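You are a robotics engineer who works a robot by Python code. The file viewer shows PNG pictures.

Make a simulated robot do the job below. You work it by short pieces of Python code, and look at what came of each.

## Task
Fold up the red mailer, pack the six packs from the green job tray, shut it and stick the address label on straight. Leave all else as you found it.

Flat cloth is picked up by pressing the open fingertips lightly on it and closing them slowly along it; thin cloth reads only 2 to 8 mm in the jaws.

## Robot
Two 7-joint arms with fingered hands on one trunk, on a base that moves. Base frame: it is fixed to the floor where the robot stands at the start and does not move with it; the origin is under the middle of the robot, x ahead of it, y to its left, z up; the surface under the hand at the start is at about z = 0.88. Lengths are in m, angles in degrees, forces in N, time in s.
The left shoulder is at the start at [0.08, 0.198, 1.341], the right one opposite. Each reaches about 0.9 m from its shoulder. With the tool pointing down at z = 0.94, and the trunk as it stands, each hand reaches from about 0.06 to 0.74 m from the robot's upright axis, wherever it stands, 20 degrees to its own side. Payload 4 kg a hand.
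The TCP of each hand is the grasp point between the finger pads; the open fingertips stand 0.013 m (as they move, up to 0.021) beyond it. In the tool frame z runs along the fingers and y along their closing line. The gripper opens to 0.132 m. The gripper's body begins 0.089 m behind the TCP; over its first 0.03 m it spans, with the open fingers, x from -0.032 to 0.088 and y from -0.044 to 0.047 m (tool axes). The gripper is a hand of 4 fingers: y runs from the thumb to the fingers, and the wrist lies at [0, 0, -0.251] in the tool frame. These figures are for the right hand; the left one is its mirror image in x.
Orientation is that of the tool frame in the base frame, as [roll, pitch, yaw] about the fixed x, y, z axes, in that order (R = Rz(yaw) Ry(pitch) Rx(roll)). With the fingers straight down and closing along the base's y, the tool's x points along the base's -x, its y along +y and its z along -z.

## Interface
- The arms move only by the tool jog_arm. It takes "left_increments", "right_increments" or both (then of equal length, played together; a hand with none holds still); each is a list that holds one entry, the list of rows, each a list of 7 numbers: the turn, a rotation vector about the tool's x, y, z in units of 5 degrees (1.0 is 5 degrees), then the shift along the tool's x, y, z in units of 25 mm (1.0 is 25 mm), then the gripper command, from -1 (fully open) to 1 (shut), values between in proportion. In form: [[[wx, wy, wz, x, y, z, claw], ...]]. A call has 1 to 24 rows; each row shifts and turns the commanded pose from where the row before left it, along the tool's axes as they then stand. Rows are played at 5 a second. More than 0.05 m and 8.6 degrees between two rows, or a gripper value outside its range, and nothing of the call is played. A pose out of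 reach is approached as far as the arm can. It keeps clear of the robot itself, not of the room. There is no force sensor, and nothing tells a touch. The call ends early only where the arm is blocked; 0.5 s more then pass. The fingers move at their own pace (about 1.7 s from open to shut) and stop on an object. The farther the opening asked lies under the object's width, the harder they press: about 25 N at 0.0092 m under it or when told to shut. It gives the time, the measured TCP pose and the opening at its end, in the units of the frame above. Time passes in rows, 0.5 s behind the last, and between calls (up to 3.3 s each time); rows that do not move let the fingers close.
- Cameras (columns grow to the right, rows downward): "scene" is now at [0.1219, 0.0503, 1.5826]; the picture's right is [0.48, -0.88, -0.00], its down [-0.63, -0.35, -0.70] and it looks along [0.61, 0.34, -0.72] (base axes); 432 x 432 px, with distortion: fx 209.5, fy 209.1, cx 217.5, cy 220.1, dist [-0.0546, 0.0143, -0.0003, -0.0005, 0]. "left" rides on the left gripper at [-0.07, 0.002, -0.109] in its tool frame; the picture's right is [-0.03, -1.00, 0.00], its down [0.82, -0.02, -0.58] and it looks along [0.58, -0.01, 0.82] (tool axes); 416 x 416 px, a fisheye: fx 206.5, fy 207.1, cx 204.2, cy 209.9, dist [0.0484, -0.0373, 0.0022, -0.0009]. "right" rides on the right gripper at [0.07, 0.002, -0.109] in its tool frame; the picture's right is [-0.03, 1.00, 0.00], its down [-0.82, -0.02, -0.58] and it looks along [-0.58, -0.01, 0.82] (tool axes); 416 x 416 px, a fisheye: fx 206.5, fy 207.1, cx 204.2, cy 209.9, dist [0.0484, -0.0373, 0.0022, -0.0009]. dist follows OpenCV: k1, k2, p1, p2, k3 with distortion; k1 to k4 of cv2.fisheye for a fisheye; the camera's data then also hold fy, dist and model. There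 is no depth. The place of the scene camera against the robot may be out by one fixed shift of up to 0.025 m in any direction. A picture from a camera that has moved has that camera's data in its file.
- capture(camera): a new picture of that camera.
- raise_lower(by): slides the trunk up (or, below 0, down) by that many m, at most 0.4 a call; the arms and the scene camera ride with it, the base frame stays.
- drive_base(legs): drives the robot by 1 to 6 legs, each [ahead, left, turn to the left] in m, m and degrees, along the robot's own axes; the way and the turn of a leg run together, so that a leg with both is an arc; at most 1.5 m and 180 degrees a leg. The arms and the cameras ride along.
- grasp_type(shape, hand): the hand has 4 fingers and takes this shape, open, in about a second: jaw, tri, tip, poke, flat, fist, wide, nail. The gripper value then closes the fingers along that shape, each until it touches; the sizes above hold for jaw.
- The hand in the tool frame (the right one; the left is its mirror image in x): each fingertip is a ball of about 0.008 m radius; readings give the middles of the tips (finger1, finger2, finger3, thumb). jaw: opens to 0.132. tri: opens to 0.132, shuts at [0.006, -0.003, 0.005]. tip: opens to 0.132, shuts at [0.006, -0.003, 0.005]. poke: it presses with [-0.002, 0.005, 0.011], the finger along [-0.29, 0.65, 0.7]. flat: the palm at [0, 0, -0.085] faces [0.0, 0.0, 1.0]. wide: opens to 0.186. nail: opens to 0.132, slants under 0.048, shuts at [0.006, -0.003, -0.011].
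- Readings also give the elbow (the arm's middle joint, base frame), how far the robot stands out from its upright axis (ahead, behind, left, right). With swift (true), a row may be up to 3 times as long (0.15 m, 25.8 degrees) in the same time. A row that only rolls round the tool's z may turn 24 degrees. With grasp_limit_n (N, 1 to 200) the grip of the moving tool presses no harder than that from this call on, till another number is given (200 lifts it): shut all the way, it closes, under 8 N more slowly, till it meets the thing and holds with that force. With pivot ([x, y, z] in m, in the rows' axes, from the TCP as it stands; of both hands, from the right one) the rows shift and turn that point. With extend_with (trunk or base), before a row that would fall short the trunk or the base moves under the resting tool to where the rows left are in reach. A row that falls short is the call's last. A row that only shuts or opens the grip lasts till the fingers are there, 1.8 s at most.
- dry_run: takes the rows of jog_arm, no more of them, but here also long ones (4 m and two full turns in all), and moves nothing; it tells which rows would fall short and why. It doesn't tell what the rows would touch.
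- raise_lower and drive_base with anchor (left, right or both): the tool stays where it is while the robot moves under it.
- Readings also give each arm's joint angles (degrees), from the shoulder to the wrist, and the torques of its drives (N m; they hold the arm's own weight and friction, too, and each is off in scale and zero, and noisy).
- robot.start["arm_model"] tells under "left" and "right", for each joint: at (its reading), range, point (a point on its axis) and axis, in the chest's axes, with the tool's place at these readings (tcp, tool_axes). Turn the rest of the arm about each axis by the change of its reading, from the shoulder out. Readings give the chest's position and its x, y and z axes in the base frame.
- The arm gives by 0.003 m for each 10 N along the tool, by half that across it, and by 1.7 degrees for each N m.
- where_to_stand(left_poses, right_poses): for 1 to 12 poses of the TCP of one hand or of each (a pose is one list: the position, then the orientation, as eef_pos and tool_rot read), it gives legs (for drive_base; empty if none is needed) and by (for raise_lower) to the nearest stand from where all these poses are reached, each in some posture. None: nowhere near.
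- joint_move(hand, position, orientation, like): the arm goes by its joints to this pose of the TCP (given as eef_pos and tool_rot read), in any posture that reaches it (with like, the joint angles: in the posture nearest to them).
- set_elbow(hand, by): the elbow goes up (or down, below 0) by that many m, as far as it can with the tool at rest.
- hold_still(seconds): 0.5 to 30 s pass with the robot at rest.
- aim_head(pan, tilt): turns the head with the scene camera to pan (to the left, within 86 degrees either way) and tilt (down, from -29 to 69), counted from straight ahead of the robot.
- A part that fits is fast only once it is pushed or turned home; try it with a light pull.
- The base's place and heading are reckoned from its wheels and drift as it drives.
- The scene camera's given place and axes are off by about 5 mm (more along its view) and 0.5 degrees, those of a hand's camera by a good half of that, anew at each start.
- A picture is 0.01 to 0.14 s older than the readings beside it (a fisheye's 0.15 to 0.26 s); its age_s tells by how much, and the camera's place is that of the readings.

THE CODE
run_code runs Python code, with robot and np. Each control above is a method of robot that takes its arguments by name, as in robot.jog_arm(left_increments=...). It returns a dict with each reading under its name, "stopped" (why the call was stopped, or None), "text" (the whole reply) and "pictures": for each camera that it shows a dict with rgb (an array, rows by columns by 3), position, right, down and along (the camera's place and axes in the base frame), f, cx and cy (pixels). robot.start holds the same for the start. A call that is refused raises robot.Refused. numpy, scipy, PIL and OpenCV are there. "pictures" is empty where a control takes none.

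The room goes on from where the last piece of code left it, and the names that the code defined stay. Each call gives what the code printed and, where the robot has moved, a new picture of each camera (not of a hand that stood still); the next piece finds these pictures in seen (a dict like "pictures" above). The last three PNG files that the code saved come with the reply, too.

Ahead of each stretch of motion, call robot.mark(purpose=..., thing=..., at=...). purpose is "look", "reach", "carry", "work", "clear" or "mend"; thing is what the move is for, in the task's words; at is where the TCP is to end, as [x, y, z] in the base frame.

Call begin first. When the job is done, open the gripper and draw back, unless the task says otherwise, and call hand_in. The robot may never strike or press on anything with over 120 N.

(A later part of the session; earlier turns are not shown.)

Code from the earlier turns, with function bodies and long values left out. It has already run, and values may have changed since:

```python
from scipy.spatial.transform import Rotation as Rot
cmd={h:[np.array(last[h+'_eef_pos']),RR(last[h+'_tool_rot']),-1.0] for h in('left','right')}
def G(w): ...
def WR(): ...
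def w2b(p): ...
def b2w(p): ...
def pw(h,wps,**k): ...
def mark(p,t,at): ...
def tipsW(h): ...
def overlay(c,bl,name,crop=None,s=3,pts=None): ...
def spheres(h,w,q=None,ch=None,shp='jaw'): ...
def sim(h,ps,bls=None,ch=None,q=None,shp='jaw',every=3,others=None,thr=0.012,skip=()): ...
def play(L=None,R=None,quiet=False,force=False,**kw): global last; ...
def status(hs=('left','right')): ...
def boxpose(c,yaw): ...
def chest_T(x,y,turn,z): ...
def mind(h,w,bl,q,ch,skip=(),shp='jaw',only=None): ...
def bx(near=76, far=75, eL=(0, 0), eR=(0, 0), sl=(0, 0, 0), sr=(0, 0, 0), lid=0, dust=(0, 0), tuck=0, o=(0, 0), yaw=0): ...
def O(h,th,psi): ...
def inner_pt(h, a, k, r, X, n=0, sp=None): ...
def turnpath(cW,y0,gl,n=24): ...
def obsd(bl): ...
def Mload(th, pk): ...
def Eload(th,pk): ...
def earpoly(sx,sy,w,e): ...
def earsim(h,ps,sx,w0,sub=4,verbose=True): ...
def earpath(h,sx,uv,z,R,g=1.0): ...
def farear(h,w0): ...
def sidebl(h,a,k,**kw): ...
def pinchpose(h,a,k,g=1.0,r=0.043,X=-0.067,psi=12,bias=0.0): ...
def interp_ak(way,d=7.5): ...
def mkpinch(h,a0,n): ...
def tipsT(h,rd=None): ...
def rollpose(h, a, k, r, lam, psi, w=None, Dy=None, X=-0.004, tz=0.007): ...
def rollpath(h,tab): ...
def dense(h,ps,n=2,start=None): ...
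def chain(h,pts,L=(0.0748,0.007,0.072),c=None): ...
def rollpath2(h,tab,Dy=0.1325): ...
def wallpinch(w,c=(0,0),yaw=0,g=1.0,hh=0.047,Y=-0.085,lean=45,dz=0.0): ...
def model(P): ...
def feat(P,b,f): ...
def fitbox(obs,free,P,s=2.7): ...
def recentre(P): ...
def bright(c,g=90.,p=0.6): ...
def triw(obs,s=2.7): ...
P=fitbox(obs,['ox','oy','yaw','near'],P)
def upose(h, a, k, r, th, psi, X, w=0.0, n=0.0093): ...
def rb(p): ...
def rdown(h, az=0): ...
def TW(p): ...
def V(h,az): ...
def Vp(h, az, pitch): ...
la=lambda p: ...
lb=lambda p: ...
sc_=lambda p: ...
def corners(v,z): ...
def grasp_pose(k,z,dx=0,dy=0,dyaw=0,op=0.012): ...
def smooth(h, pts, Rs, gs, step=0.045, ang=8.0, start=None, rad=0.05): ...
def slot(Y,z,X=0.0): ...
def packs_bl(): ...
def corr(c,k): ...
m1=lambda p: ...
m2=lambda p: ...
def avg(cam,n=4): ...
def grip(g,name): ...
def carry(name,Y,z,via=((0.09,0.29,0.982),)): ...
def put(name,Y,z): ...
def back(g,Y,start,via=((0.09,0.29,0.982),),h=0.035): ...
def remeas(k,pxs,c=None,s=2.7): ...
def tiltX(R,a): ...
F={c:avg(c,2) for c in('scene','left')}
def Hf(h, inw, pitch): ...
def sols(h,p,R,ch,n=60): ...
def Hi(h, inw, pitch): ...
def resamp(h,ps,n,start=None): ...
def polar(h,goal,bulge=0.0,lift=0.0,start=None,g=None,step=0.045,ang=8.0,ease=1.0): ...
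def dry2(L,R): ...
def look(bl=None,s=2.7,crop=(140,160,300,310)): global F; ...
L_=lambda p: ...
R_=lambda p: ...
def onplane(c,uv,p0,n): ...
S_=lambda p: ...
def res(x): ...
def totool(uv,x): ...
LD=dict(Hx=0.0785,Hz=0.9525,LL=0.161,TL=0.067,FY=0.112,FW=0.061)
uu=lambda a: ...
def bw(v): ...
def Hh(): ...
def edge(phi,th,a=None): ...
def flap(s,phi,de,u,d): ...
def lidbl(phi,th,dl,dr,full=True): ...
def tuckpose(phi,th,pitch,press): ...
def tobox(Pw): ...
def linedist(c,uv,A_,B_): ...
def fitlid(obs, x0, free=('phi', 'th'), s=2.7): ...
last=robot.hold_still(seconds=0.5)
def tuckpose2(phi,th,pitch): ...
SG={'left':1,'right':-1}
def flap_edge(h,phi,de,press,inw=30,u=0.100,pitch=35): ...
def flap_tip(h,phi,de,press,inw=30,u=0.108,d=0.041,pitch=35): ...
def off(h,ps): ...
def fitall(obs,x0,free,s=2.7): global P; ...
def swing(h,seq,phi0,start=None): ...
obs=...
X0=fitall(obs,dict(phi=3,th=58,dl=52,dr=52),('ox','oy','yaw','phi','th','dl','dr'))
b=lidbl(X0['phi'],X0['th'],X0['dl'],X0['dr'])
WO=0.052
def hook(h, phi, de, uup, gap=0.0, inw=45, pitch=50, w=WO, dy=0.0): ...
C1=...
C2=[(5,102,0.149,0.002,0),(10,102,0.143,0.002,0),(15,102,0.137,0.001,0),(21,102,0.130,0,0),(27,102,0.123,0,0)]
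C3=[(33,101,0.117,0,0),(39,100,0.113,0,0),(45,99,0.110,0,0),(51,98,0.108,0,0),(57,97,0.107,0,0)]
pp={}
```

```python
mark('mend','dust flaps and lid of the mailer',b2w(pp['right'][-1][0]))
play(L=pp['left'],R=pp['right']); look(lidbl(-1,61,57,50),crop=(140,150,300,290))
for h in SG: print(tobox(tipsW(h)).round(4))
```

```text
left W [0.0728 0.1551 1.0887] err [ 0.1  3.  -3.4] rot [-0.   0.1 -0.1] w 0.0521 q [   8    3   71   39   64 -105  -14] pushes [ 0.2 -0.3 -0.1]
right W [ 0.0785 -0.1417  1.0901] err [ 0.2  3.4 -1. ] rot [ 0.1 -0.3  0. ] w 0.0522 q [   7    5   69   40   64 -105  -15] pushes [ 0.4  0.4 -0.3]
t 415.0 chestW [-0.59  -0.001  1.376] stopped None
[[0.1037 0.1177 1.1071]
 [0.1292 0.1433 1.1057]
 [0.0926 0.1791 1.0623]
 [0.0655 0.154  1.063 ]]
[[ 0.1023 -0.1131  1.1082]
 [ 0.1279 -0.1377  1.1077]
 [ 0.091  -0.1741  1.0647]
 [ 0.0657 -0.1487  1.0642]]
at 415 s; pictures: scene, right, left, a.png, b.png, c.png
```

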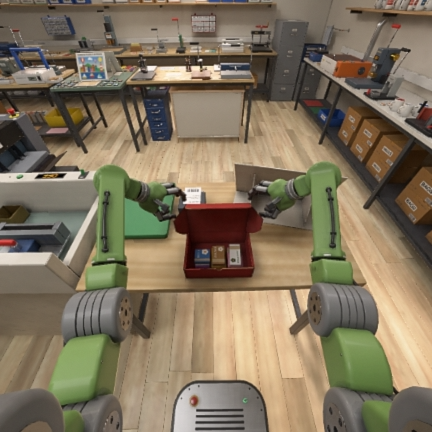

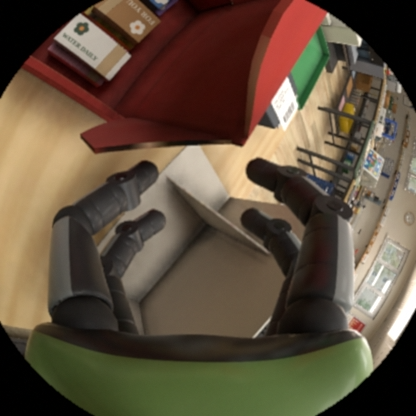

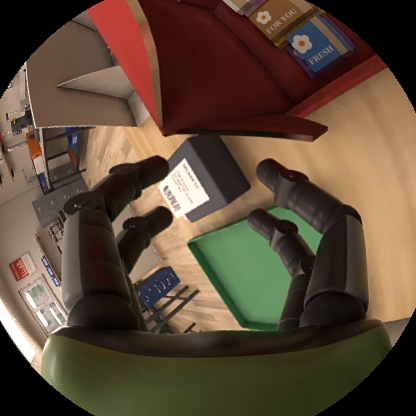

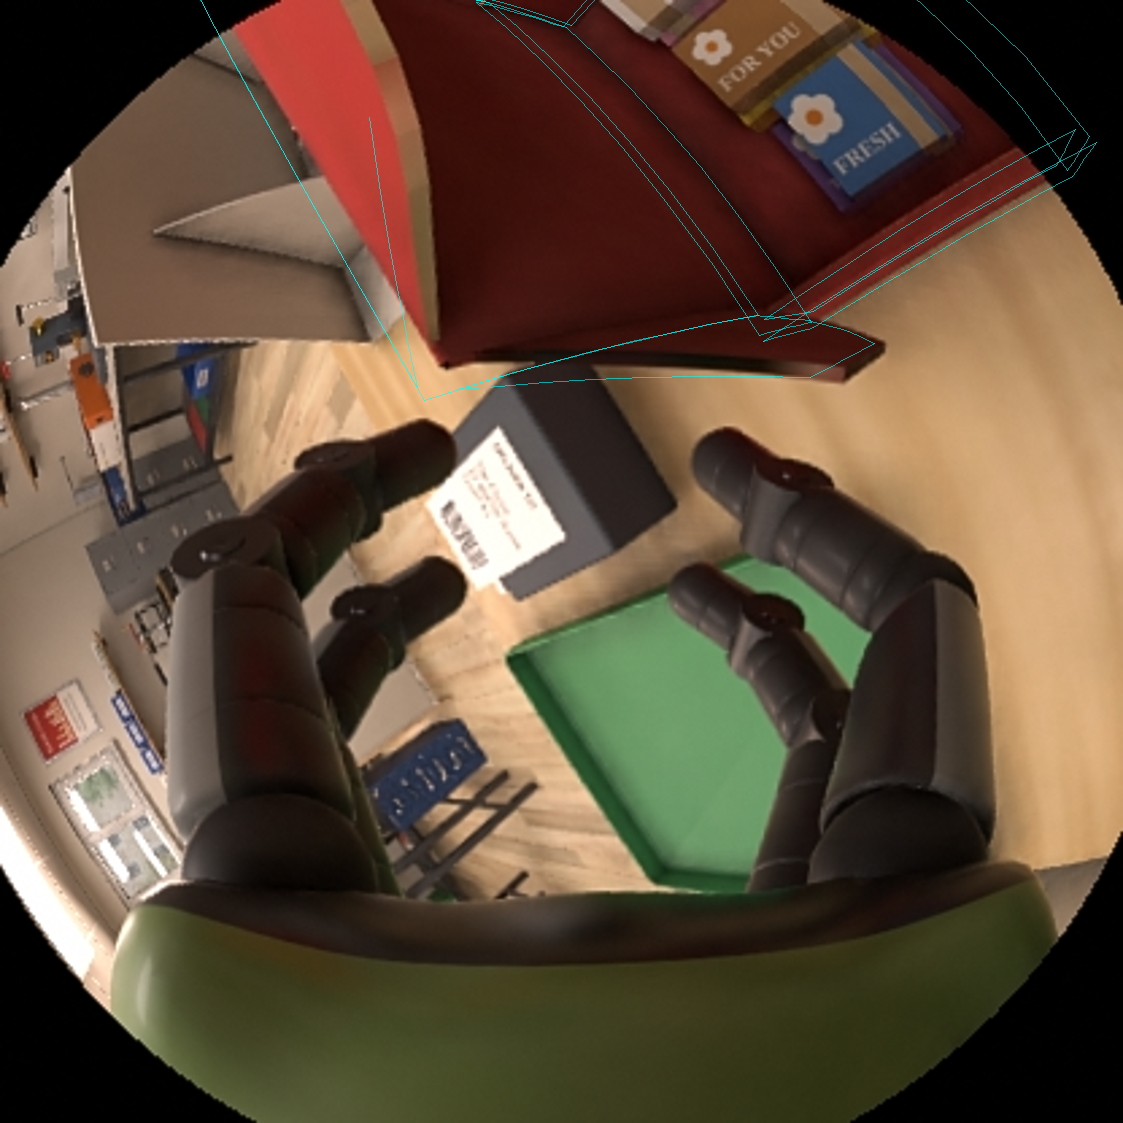

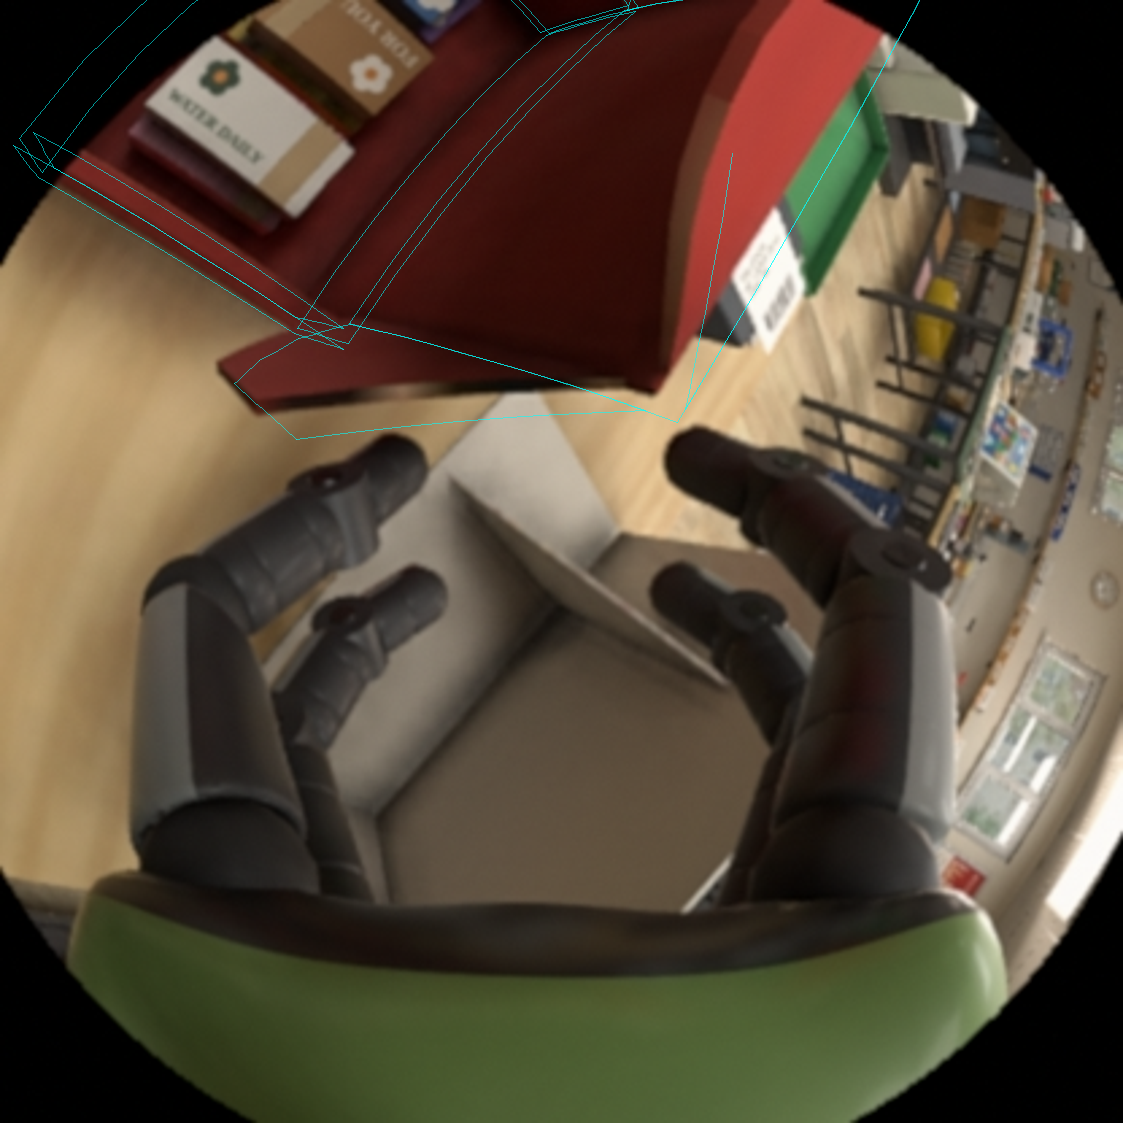

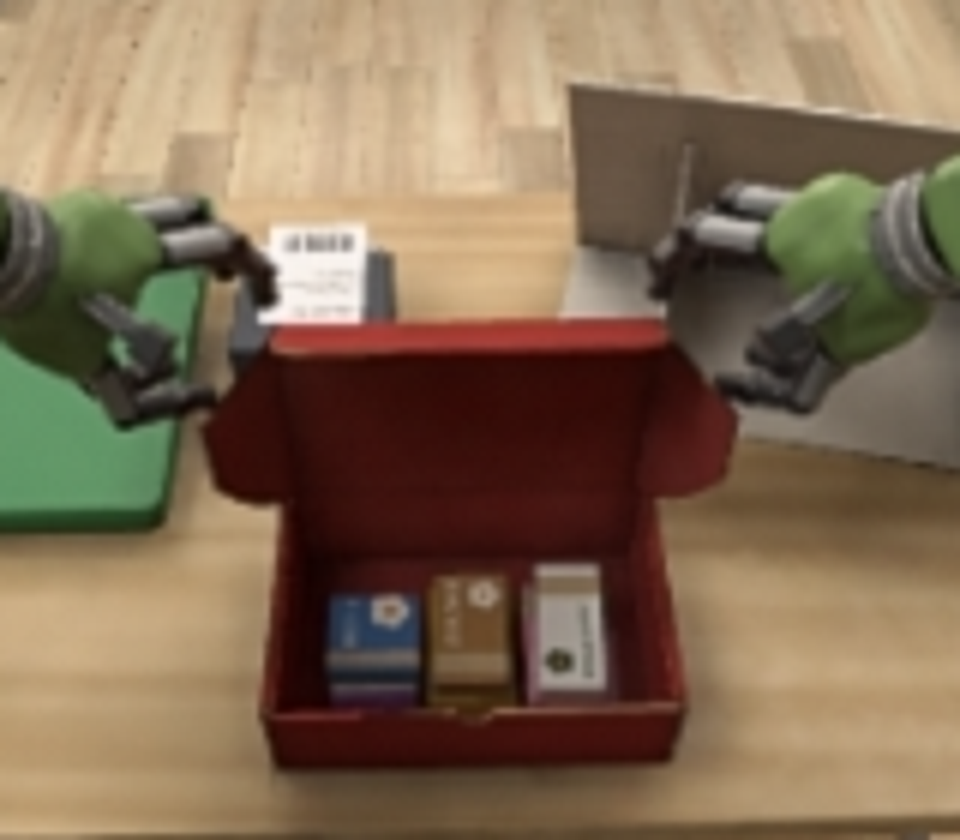

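```python
C1=[(1.5,56,0.157,0.007,0.002),(1.5,70,0.157,0.004,0),(1.5,85,0.156,0.003,0),(2,98,0.155,0.002,0)]
C2=[(6,101,0.150,0.001,0),(10.5,102,0.144,0.001,0),(15,102,0.138,0.0,0),(20,102,0.132,0,0),(25,102,0.126,0,0)]
OFF={'left':np.array([0,0.0,0.002]),'right':np.array([0,-0.0015,0.0005])}
pp={h:off(h,[hook(h,a[0],a[1],a[2],a[3],dy=a[4]) for a in C1+C2]) for h in SG}
mark('work','dust flaps and lid of the mailer',b2w(hook('right',57,97,0.107)[0]))
play(L=pp['left'],R=pp['right']); look(lidbl(25,61,102,102),crop=(140,150,300,290))
```

```text
left W [0.0039 0.1143 1.0544] err [-0.7  0.9 -0.5] rot [-0.1 -0.  -0.1] w 0.0525 q [   4  -20   79   54   60 -102  -12] pushes [-0.6 -1.6 -1.2]
right W [ 0.0106 -0.1073  1.0532] err [ 1.   2.5 -0.2] rot [-0.1 -0.2  0.2] w 0.0519 q [   4  -16   76   54   61 -102  -13] pushes [-1.6  1.2  0. ]
t 417.3 chestW [-0.591 -0.002  1.376] stopped None
at 417 s; pictures: scene, right, left, a.png, b.png, c.png
```

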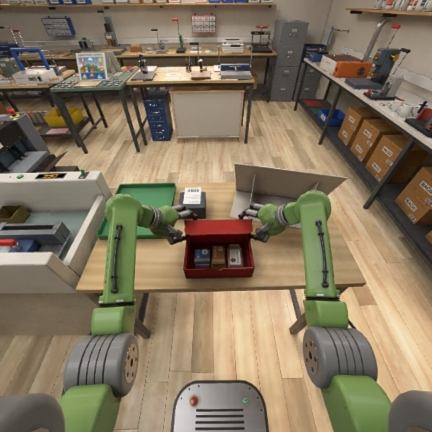

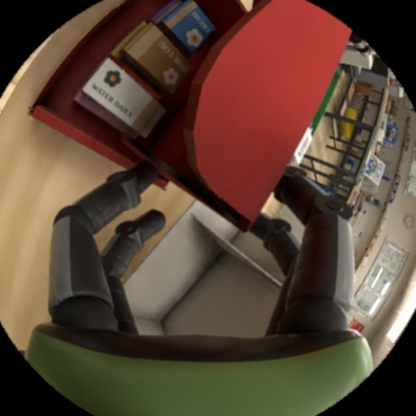

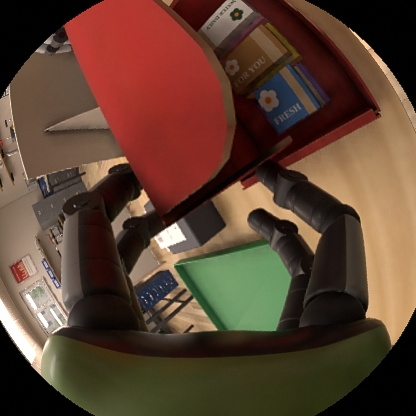

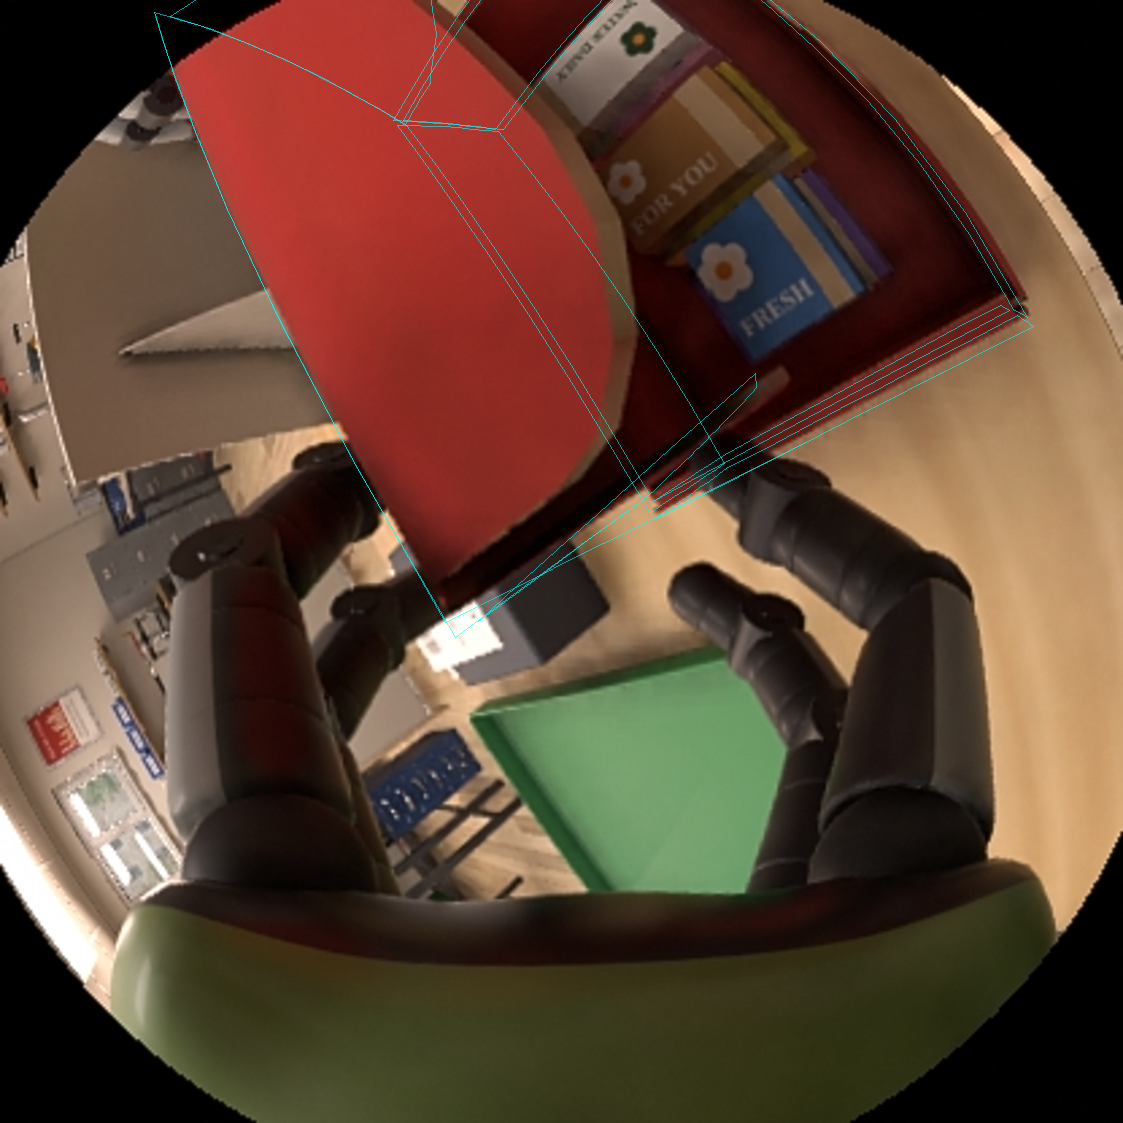

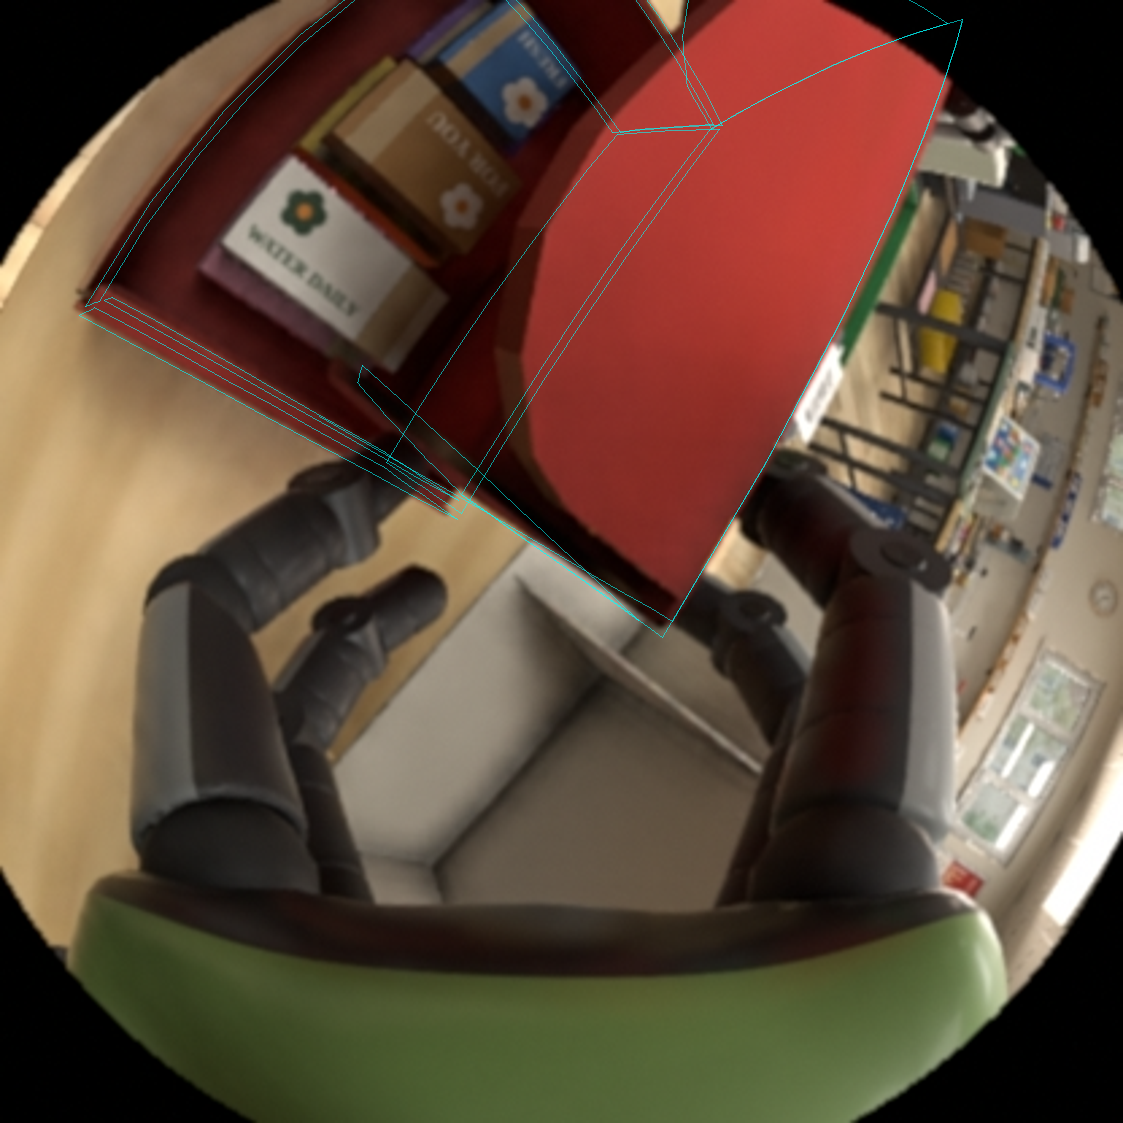

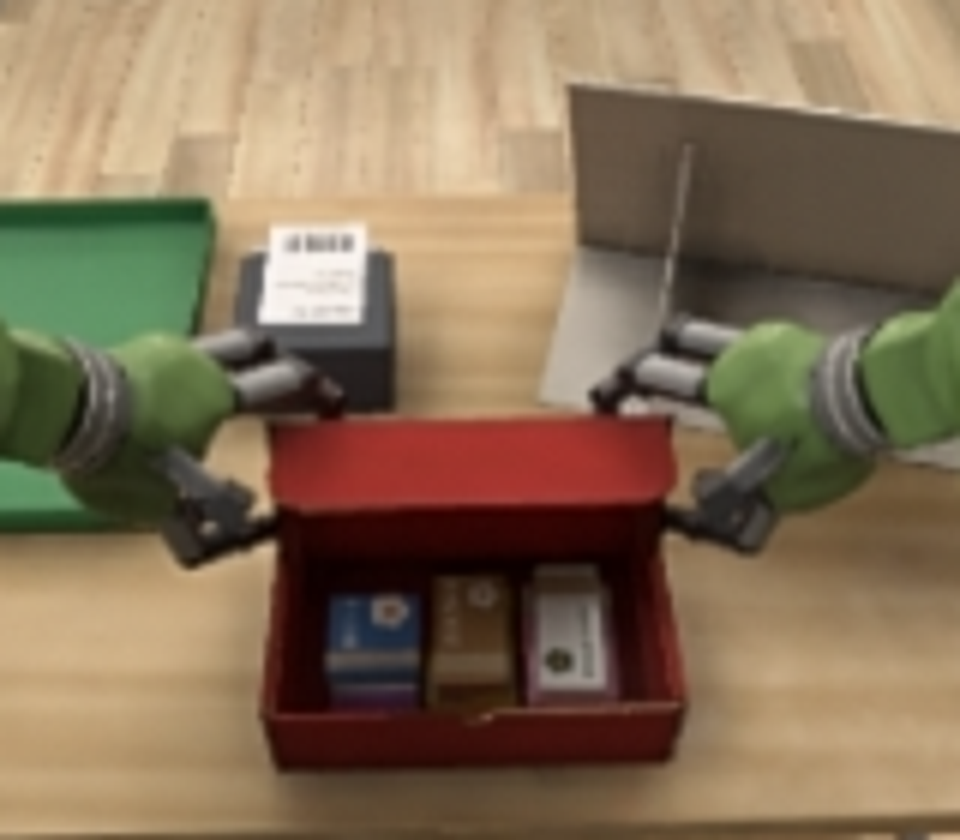

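```python
C3=[(31,102,0.119,0,0),(37,101,0.114,0,0),(43,100,0.111,0,0),(48,99,0.109,0,0),(53,98,0.108,0,0),(57,97,0.107,0,0)]
pp={h:off(h,[hook(h,a[0],a[1],a[2],a[3],dy=a[4]) for a in C3]) for h in SG}
play(L=pp['left'],R=pp['right']); look(lidbl(57,61,97,97),crop=(140,150,300,290))
```

```text
left W [-0.0355  0.1154  1.0012] err [ 0.1 -0.1 -1.9] rot [-0.2  0.1 -0.1] w 0.0525 q [  5 -31  76  62  59 -96 -18] pushes [-0.3 -0.2 -1.7]
right W [-0.0318 -0.1094  1.0012] err [-1.3  4.4 -0.4] rot [ 0.  -0.1  0. ] w 0.0524 q [  4 -28  74  62  60 -97 -19] pushes [ 0.8  2.4 -2.3]
t 419.7 chestW [-0.592 -0.003  1.376] stopped None
at 420 s; pictures: scene, right, left, a.png, b.png, c.png
```

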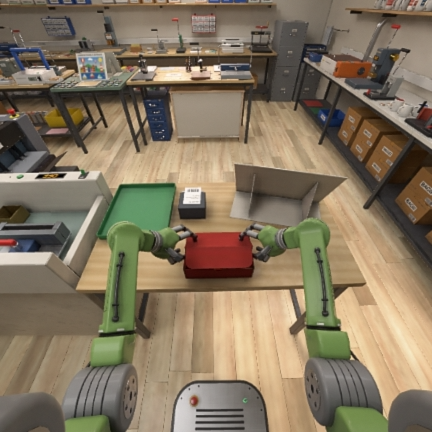

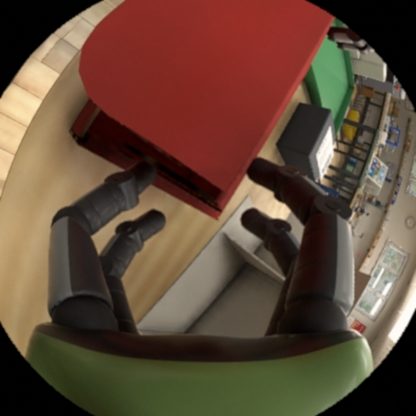

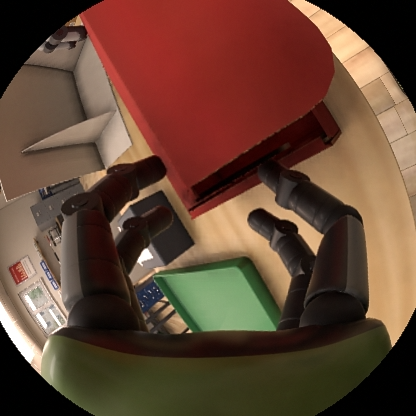

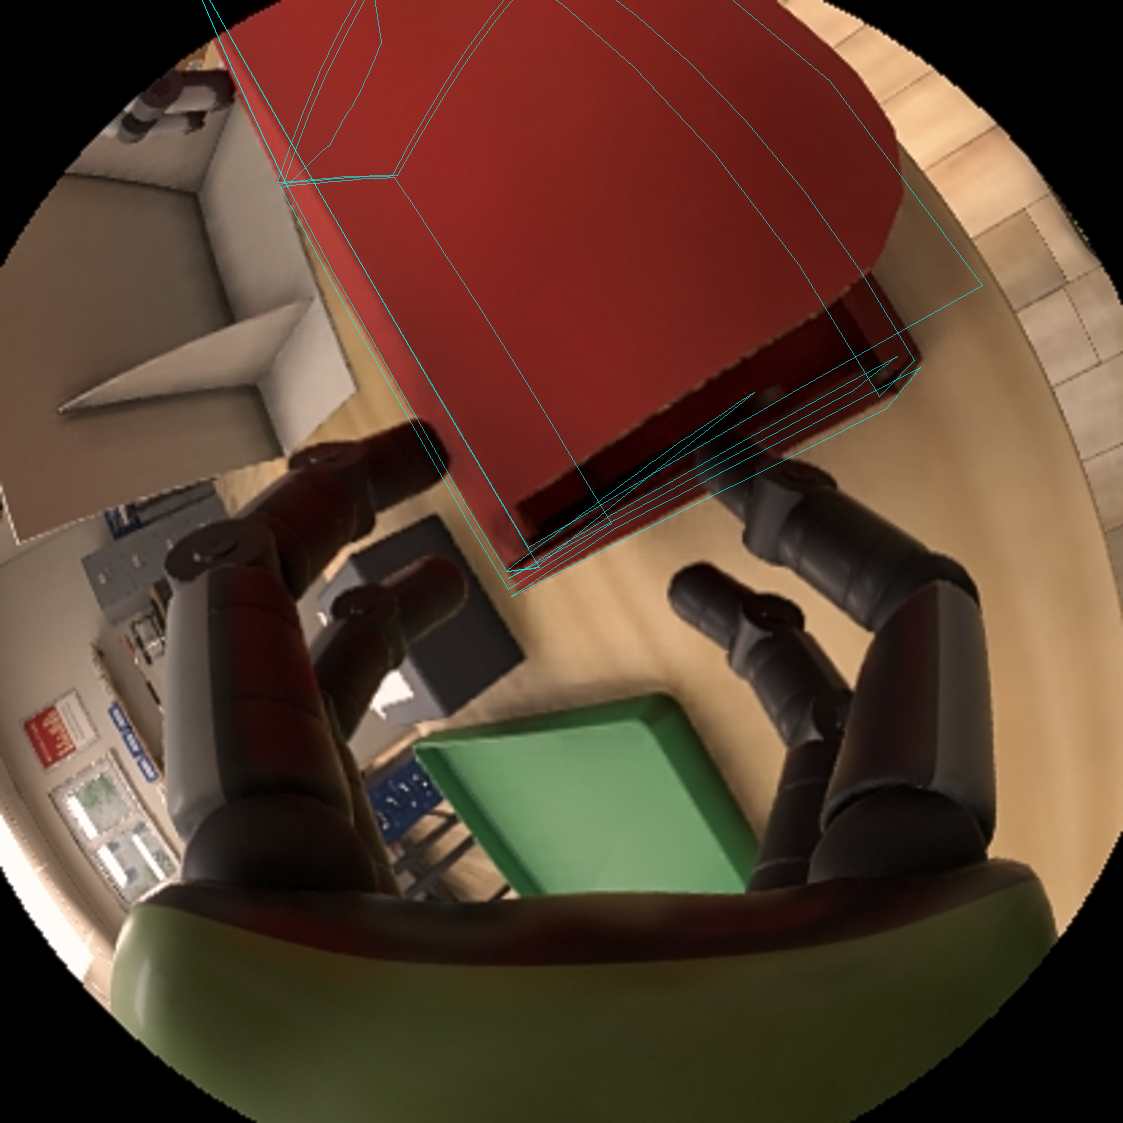

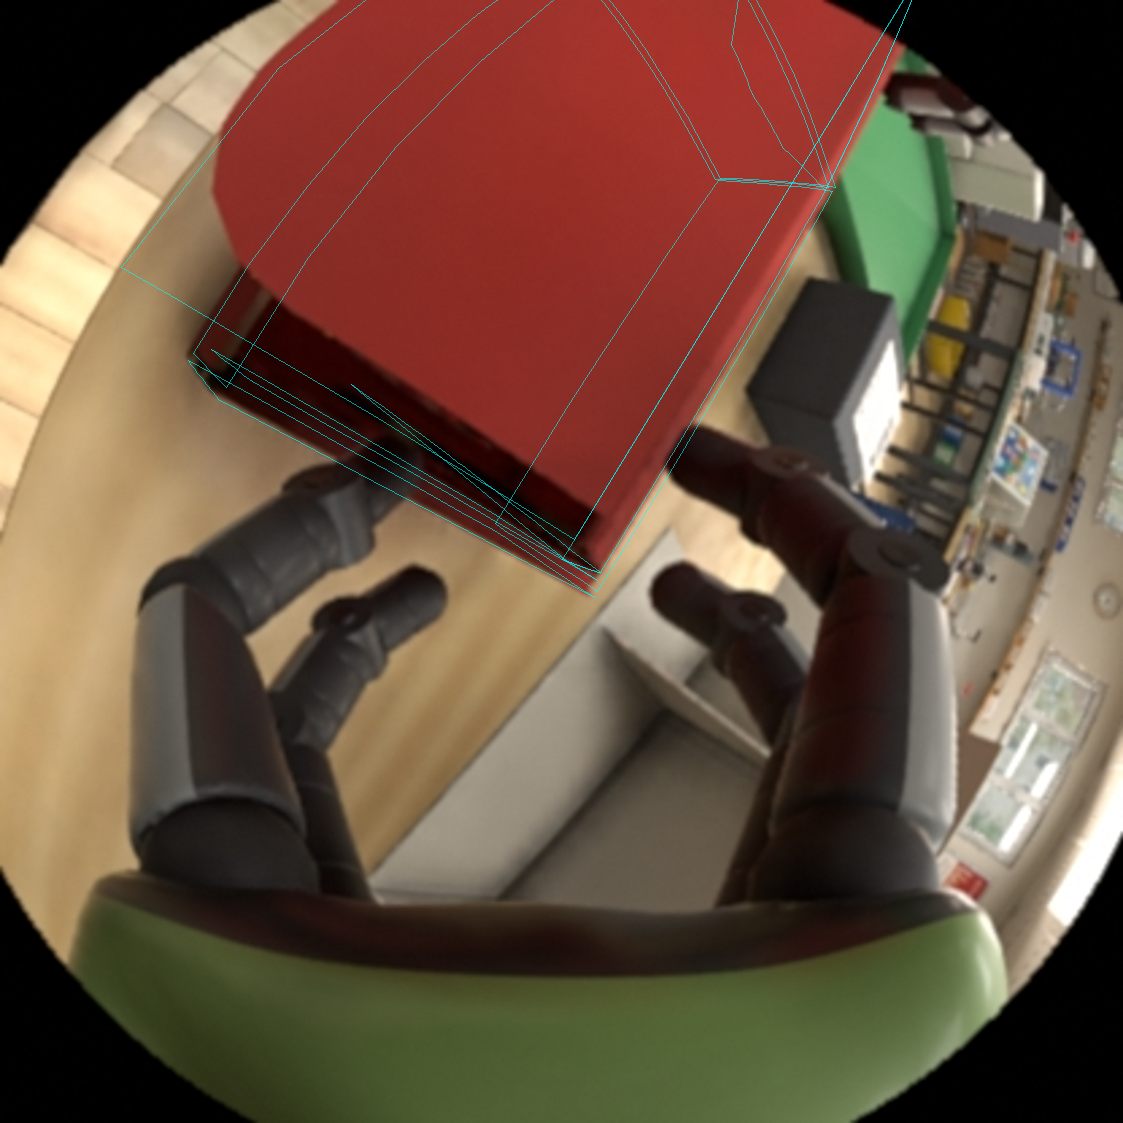

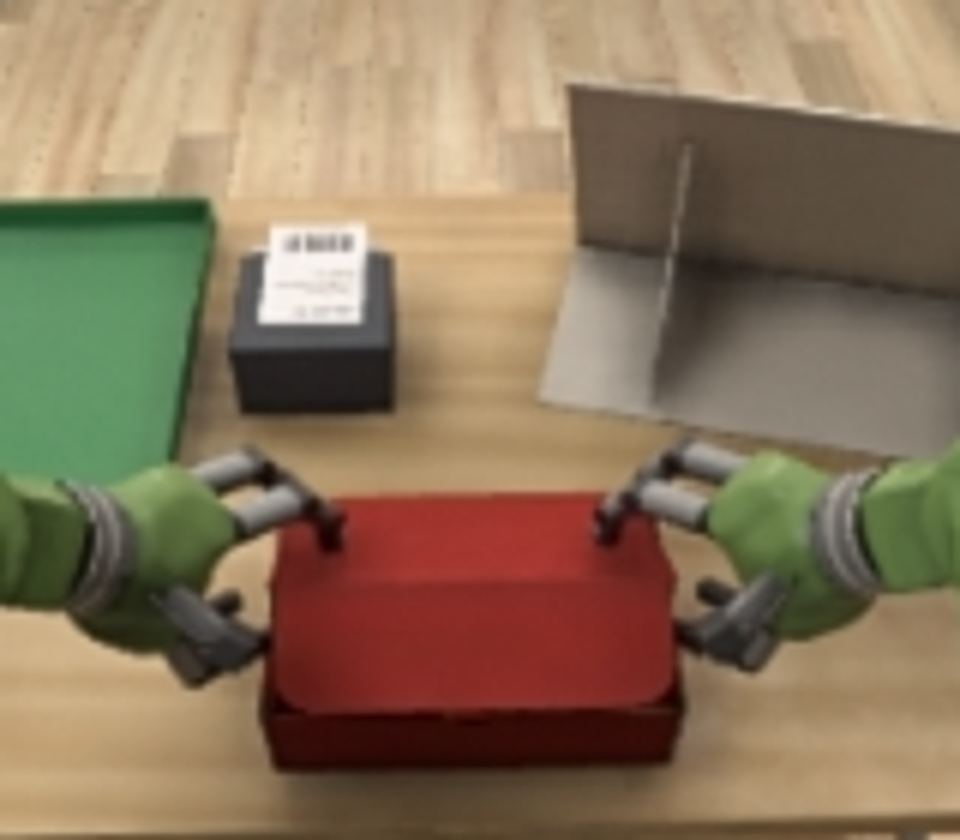

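```python
obs=[('left',(921,357),'front',0,None),('right',(190,355),'front',1,None),('left',(513,500),'tuck',0,1),('left',(380,290),'tuck',0,1),('right',(598,510),'tuck',0,1),('right',(760,262),'tuck',0,1),('left',(830,40),'tuck',2,3),('right',(280,45),'tuck',2,3),('left',(512,585),'outerR',3,None),('right',(597,588),'outerL',3,None)]
Pold=dict(P); X0=fitall(obs,dict(phi=56,th=60,dl=97,dr=97),('ox','oy','yaw','phi','th'))
def wedge(phi,th,a=0.035,b=0.048,gap=0.0,under=0.0,Y=-0.035,gb=None):
    C=Hh()+LD['LL']*uu(phi); A_=C-a*uu(phi)-(0.010+gap)*uu(phi+90); B_=C+b*uu(phi+th)-(0.010+(gap if gb is None else gb))*uu(phi+th+90)
    d=A_-B_; pitch=90-np.degrees(np.arctan2(d[2],d[0])); R=Hi('right',0,pitch); w=np.linalg.norm(d)-0.016-under
    wedge.info=(round(pitch,1),round(w,4),np.round(edge(phi,th)[[0,2]],4).tolist(),np.round(B_[[0,2]],4).tolist())
    return [w2b(bw((A_+B_)/2+[0,Y,0]))-R.apply([0,0,0.005]),R,G(w)]
for k in[(56,60),(56,75),(56,88),(56,100),(56,112),(60,112),(64,112),(68,110)]: wedge(*k); print(k,wedge.info)
```

```text
{'ox': -21.0, 'oy': 2.2, 'yaw': 2.0, 'phi': 56.6, 'th': 57.5} [ 0.1 -1.1  0.7 -0.1  1.7 -0.5  0.4 -3.9 -0.1  0.1  1.7  4.4 -0.3  2.6]
(56, 60) (np.float64(89.5), np.float64(0.0661), [-0.1144, 1.0126], [-0.1017, 1.0299])
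(56, 75) (np.float64(80.7), np.float64(0.0624), [-0.1047, 0.998], [-0.0969, 1.018])
(56, 88) (np.float64(73.0), np.float64(0.0582), [-0.0935, 0.9878], [-0.0904, 1.009])
(56, 100) (np.float64(65.7), np.float64(0.0534), [-0.0814, 0.9808], [-0.0828, 1.0022])
(56, 112) (np.float64(58.3), np.float64(0.0479), [-0.0681, 0.9764], [-0.0739, 0.9971])
(60, 112) (np.float64(54.3), np.float64(0.0479), [-0.0694, 0.9662], [-0.0766, 0.9864])
(64, 112) (np.float64(50.3), np.float64(0.0479), [-0.07, 0.9558], [-0.0786, 0.9755])
(68, 110) (np.float64(47.6), np.float64(0.0489), [-0.0722, 0.9455], [-0.0815, 0.9648])
at 420 s; pictures: none, as the robot has not moved
```

```python
P.update(ox=-0.020,oy=0.002,yaw=1.4)
pl=b2w(cmd['left'][0]); pr=b2w(cmd['right'][0])
pL=pw('left',[(pl+[0,0.008,0],None,None,{'n':1})])
pR=pw('right',[(pr+[0,-0.008,0],None,None,{'n':1})])
w0=wedge(56.5,58,gap=0.008); p0=b2w(w0[0])
pR+=smooth('right',[pr+[0,-0.022,0.025],pr+[-0.01,-0.015,0.075],p0+[0,-0.012,0.04],p0+[0,0,0.004]],[Hi('right',43,53),None,w0[1],None],[None,None,w0[2],None],start=pR[-1],rad=0.03,step=0.035)
WK=[(56.5,58,0.002,0),(56.5,72,0.001,0),(56.5,86,0,0.0005),(56.5,99,0,0.001),(56.5,112,0,0.002),(60,113,0,0.002),(64,113,0,0.002),(68,111,0,0.002)]
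pW=[wedge(k[0],k[1],gap=k[2],under=k[3]) for k in WK]
oth=[spheres('left',pL[-1],np.array(last['left_joint angles']))[0]]
Q=sim('right',pR,lidbl(56.5,58,89,89),every=2,thr=0.012,others=oth)
Q=sim('right',pW,[lidbl(k[0],k[1],89,89) for k in WK],q=Q[-1],every=1,thr=0.03,others=oth,skip=('innerL','outerL','flapr','flapl','back'))
print(len(pR)); dry2(pL+[pL[-1]]*(len(pR)+len(pW)-1),pR+pW);
```

```text
r 0 [-0.03  -0.122  1.002] [  6 -26  73  60  61 -98 -20]   tip-lid 1 | tip-flapr 4
r 2 [-0.035 -0.133  1.049] [   2  -25   84   56   57 -111    2]   
r 3 [-0.039 -0.128  1.066] [  -1  -24   89   52   55 -118   14]   tip-lid 7 | tip-tuck 10 | tip-flapr 11
r 4 [-0.047 -0.115  1.076] [  -5  -21   93   46   53 -124   27]   
r 6 [-0.063 -0.082  1.08 ] [ -13  -13   95   34   53 -135   52]   
r 8 [-0.078 -0.049  1.077] [ -19    0   94   16   57 -143   74]   
r 9 [-0.08  -0.034  1.046] [ -21   -1   89   19   53 -139   72]   
r 0 [-0.08  -0.034  1.037] [ -21   -2   88   21   52 -137   71]   tip-lid 3 | tip-tuck 3
r 1 [-0.079 -0.034  1.03 ] [ -22  -13   89   34   43 -129   67]   tip-lid 2 | tip-tuck 2
r 2 [-0.077 -0.034  1.024] [ -24  -22   88   46   34 -119   62]   tip-lid 1 | tip-tuck 1
r 3 [-0.073 -0.034  1.02 ] [ -26  -28   85   55   26 -110   58]   tip-lid 1 | tip-tuck 1
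r 4 [-0.069 -0.034  1.017] [-28 -34  82  64  17 -99  55]   tip-lid 1 | tip-tuck 1
r 5 [-0.072 -0.034  1.009] [-29 -37  79  68  11 -93  54]   tip-front 25 | tip-lid 1 | tip-tuck 1
r 6 [-0.076 -0.034  1.   ] [-30 -40  76  72   6 -86  54]   tip-front 14 | tip-lid 1 | tip-tuck 1
r 7 [-0.08  -0.034  0.99 ] [-32 -42  73  74   1 -81  55]   tip-front 4 | tip-lid 1 | tip-tuck 1
10
['every row is in reach', 'left fingertips at the last pose, as now bent (base frame): [[0.931, 0.364, 1.02], [0.913, 0.333, 1.019], [0.958, 0.307, 0.975], [0.977, 0.338, 0.976]]']
at 420 s; pictures: scene
```

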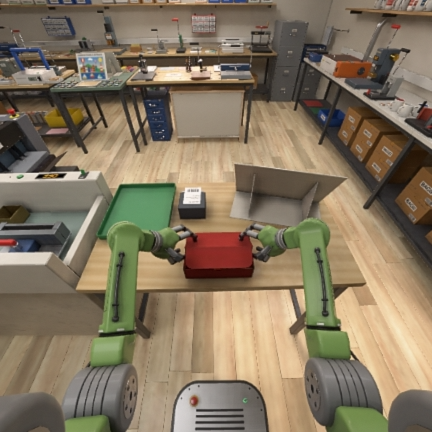

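```python
mark('reach','tuck flap of the mailer',p0)
play(L=pL,R=pR,force=True); look(lidbl(56.5,58,89,89),crop=(140,150,300,290))
```

```text
left W [-0.037   0.1256  1.0007] err [-1.5  2.1 -2.4] rot [-0.2  0.2  0. ] w 0.0512 q [  6 -31  76  62  59 -96 -19] pushes [-1.5  1.4 -0.8]
right W [-0.0798 -0.0297  1.0456] err [ 0.2  4.7 -0.3] rot [-0.2 -0.1 -0.1] w 0.0736 q [ -21   -2   84   29   58 -145   78] pushes [ 1.1 -0.1 -1.1]
t 422.2 chestW [-0.592 -0.001  1.379] stopped None
at 422 s; pictures: scene, right, left, a.png, b.png, c.png
```

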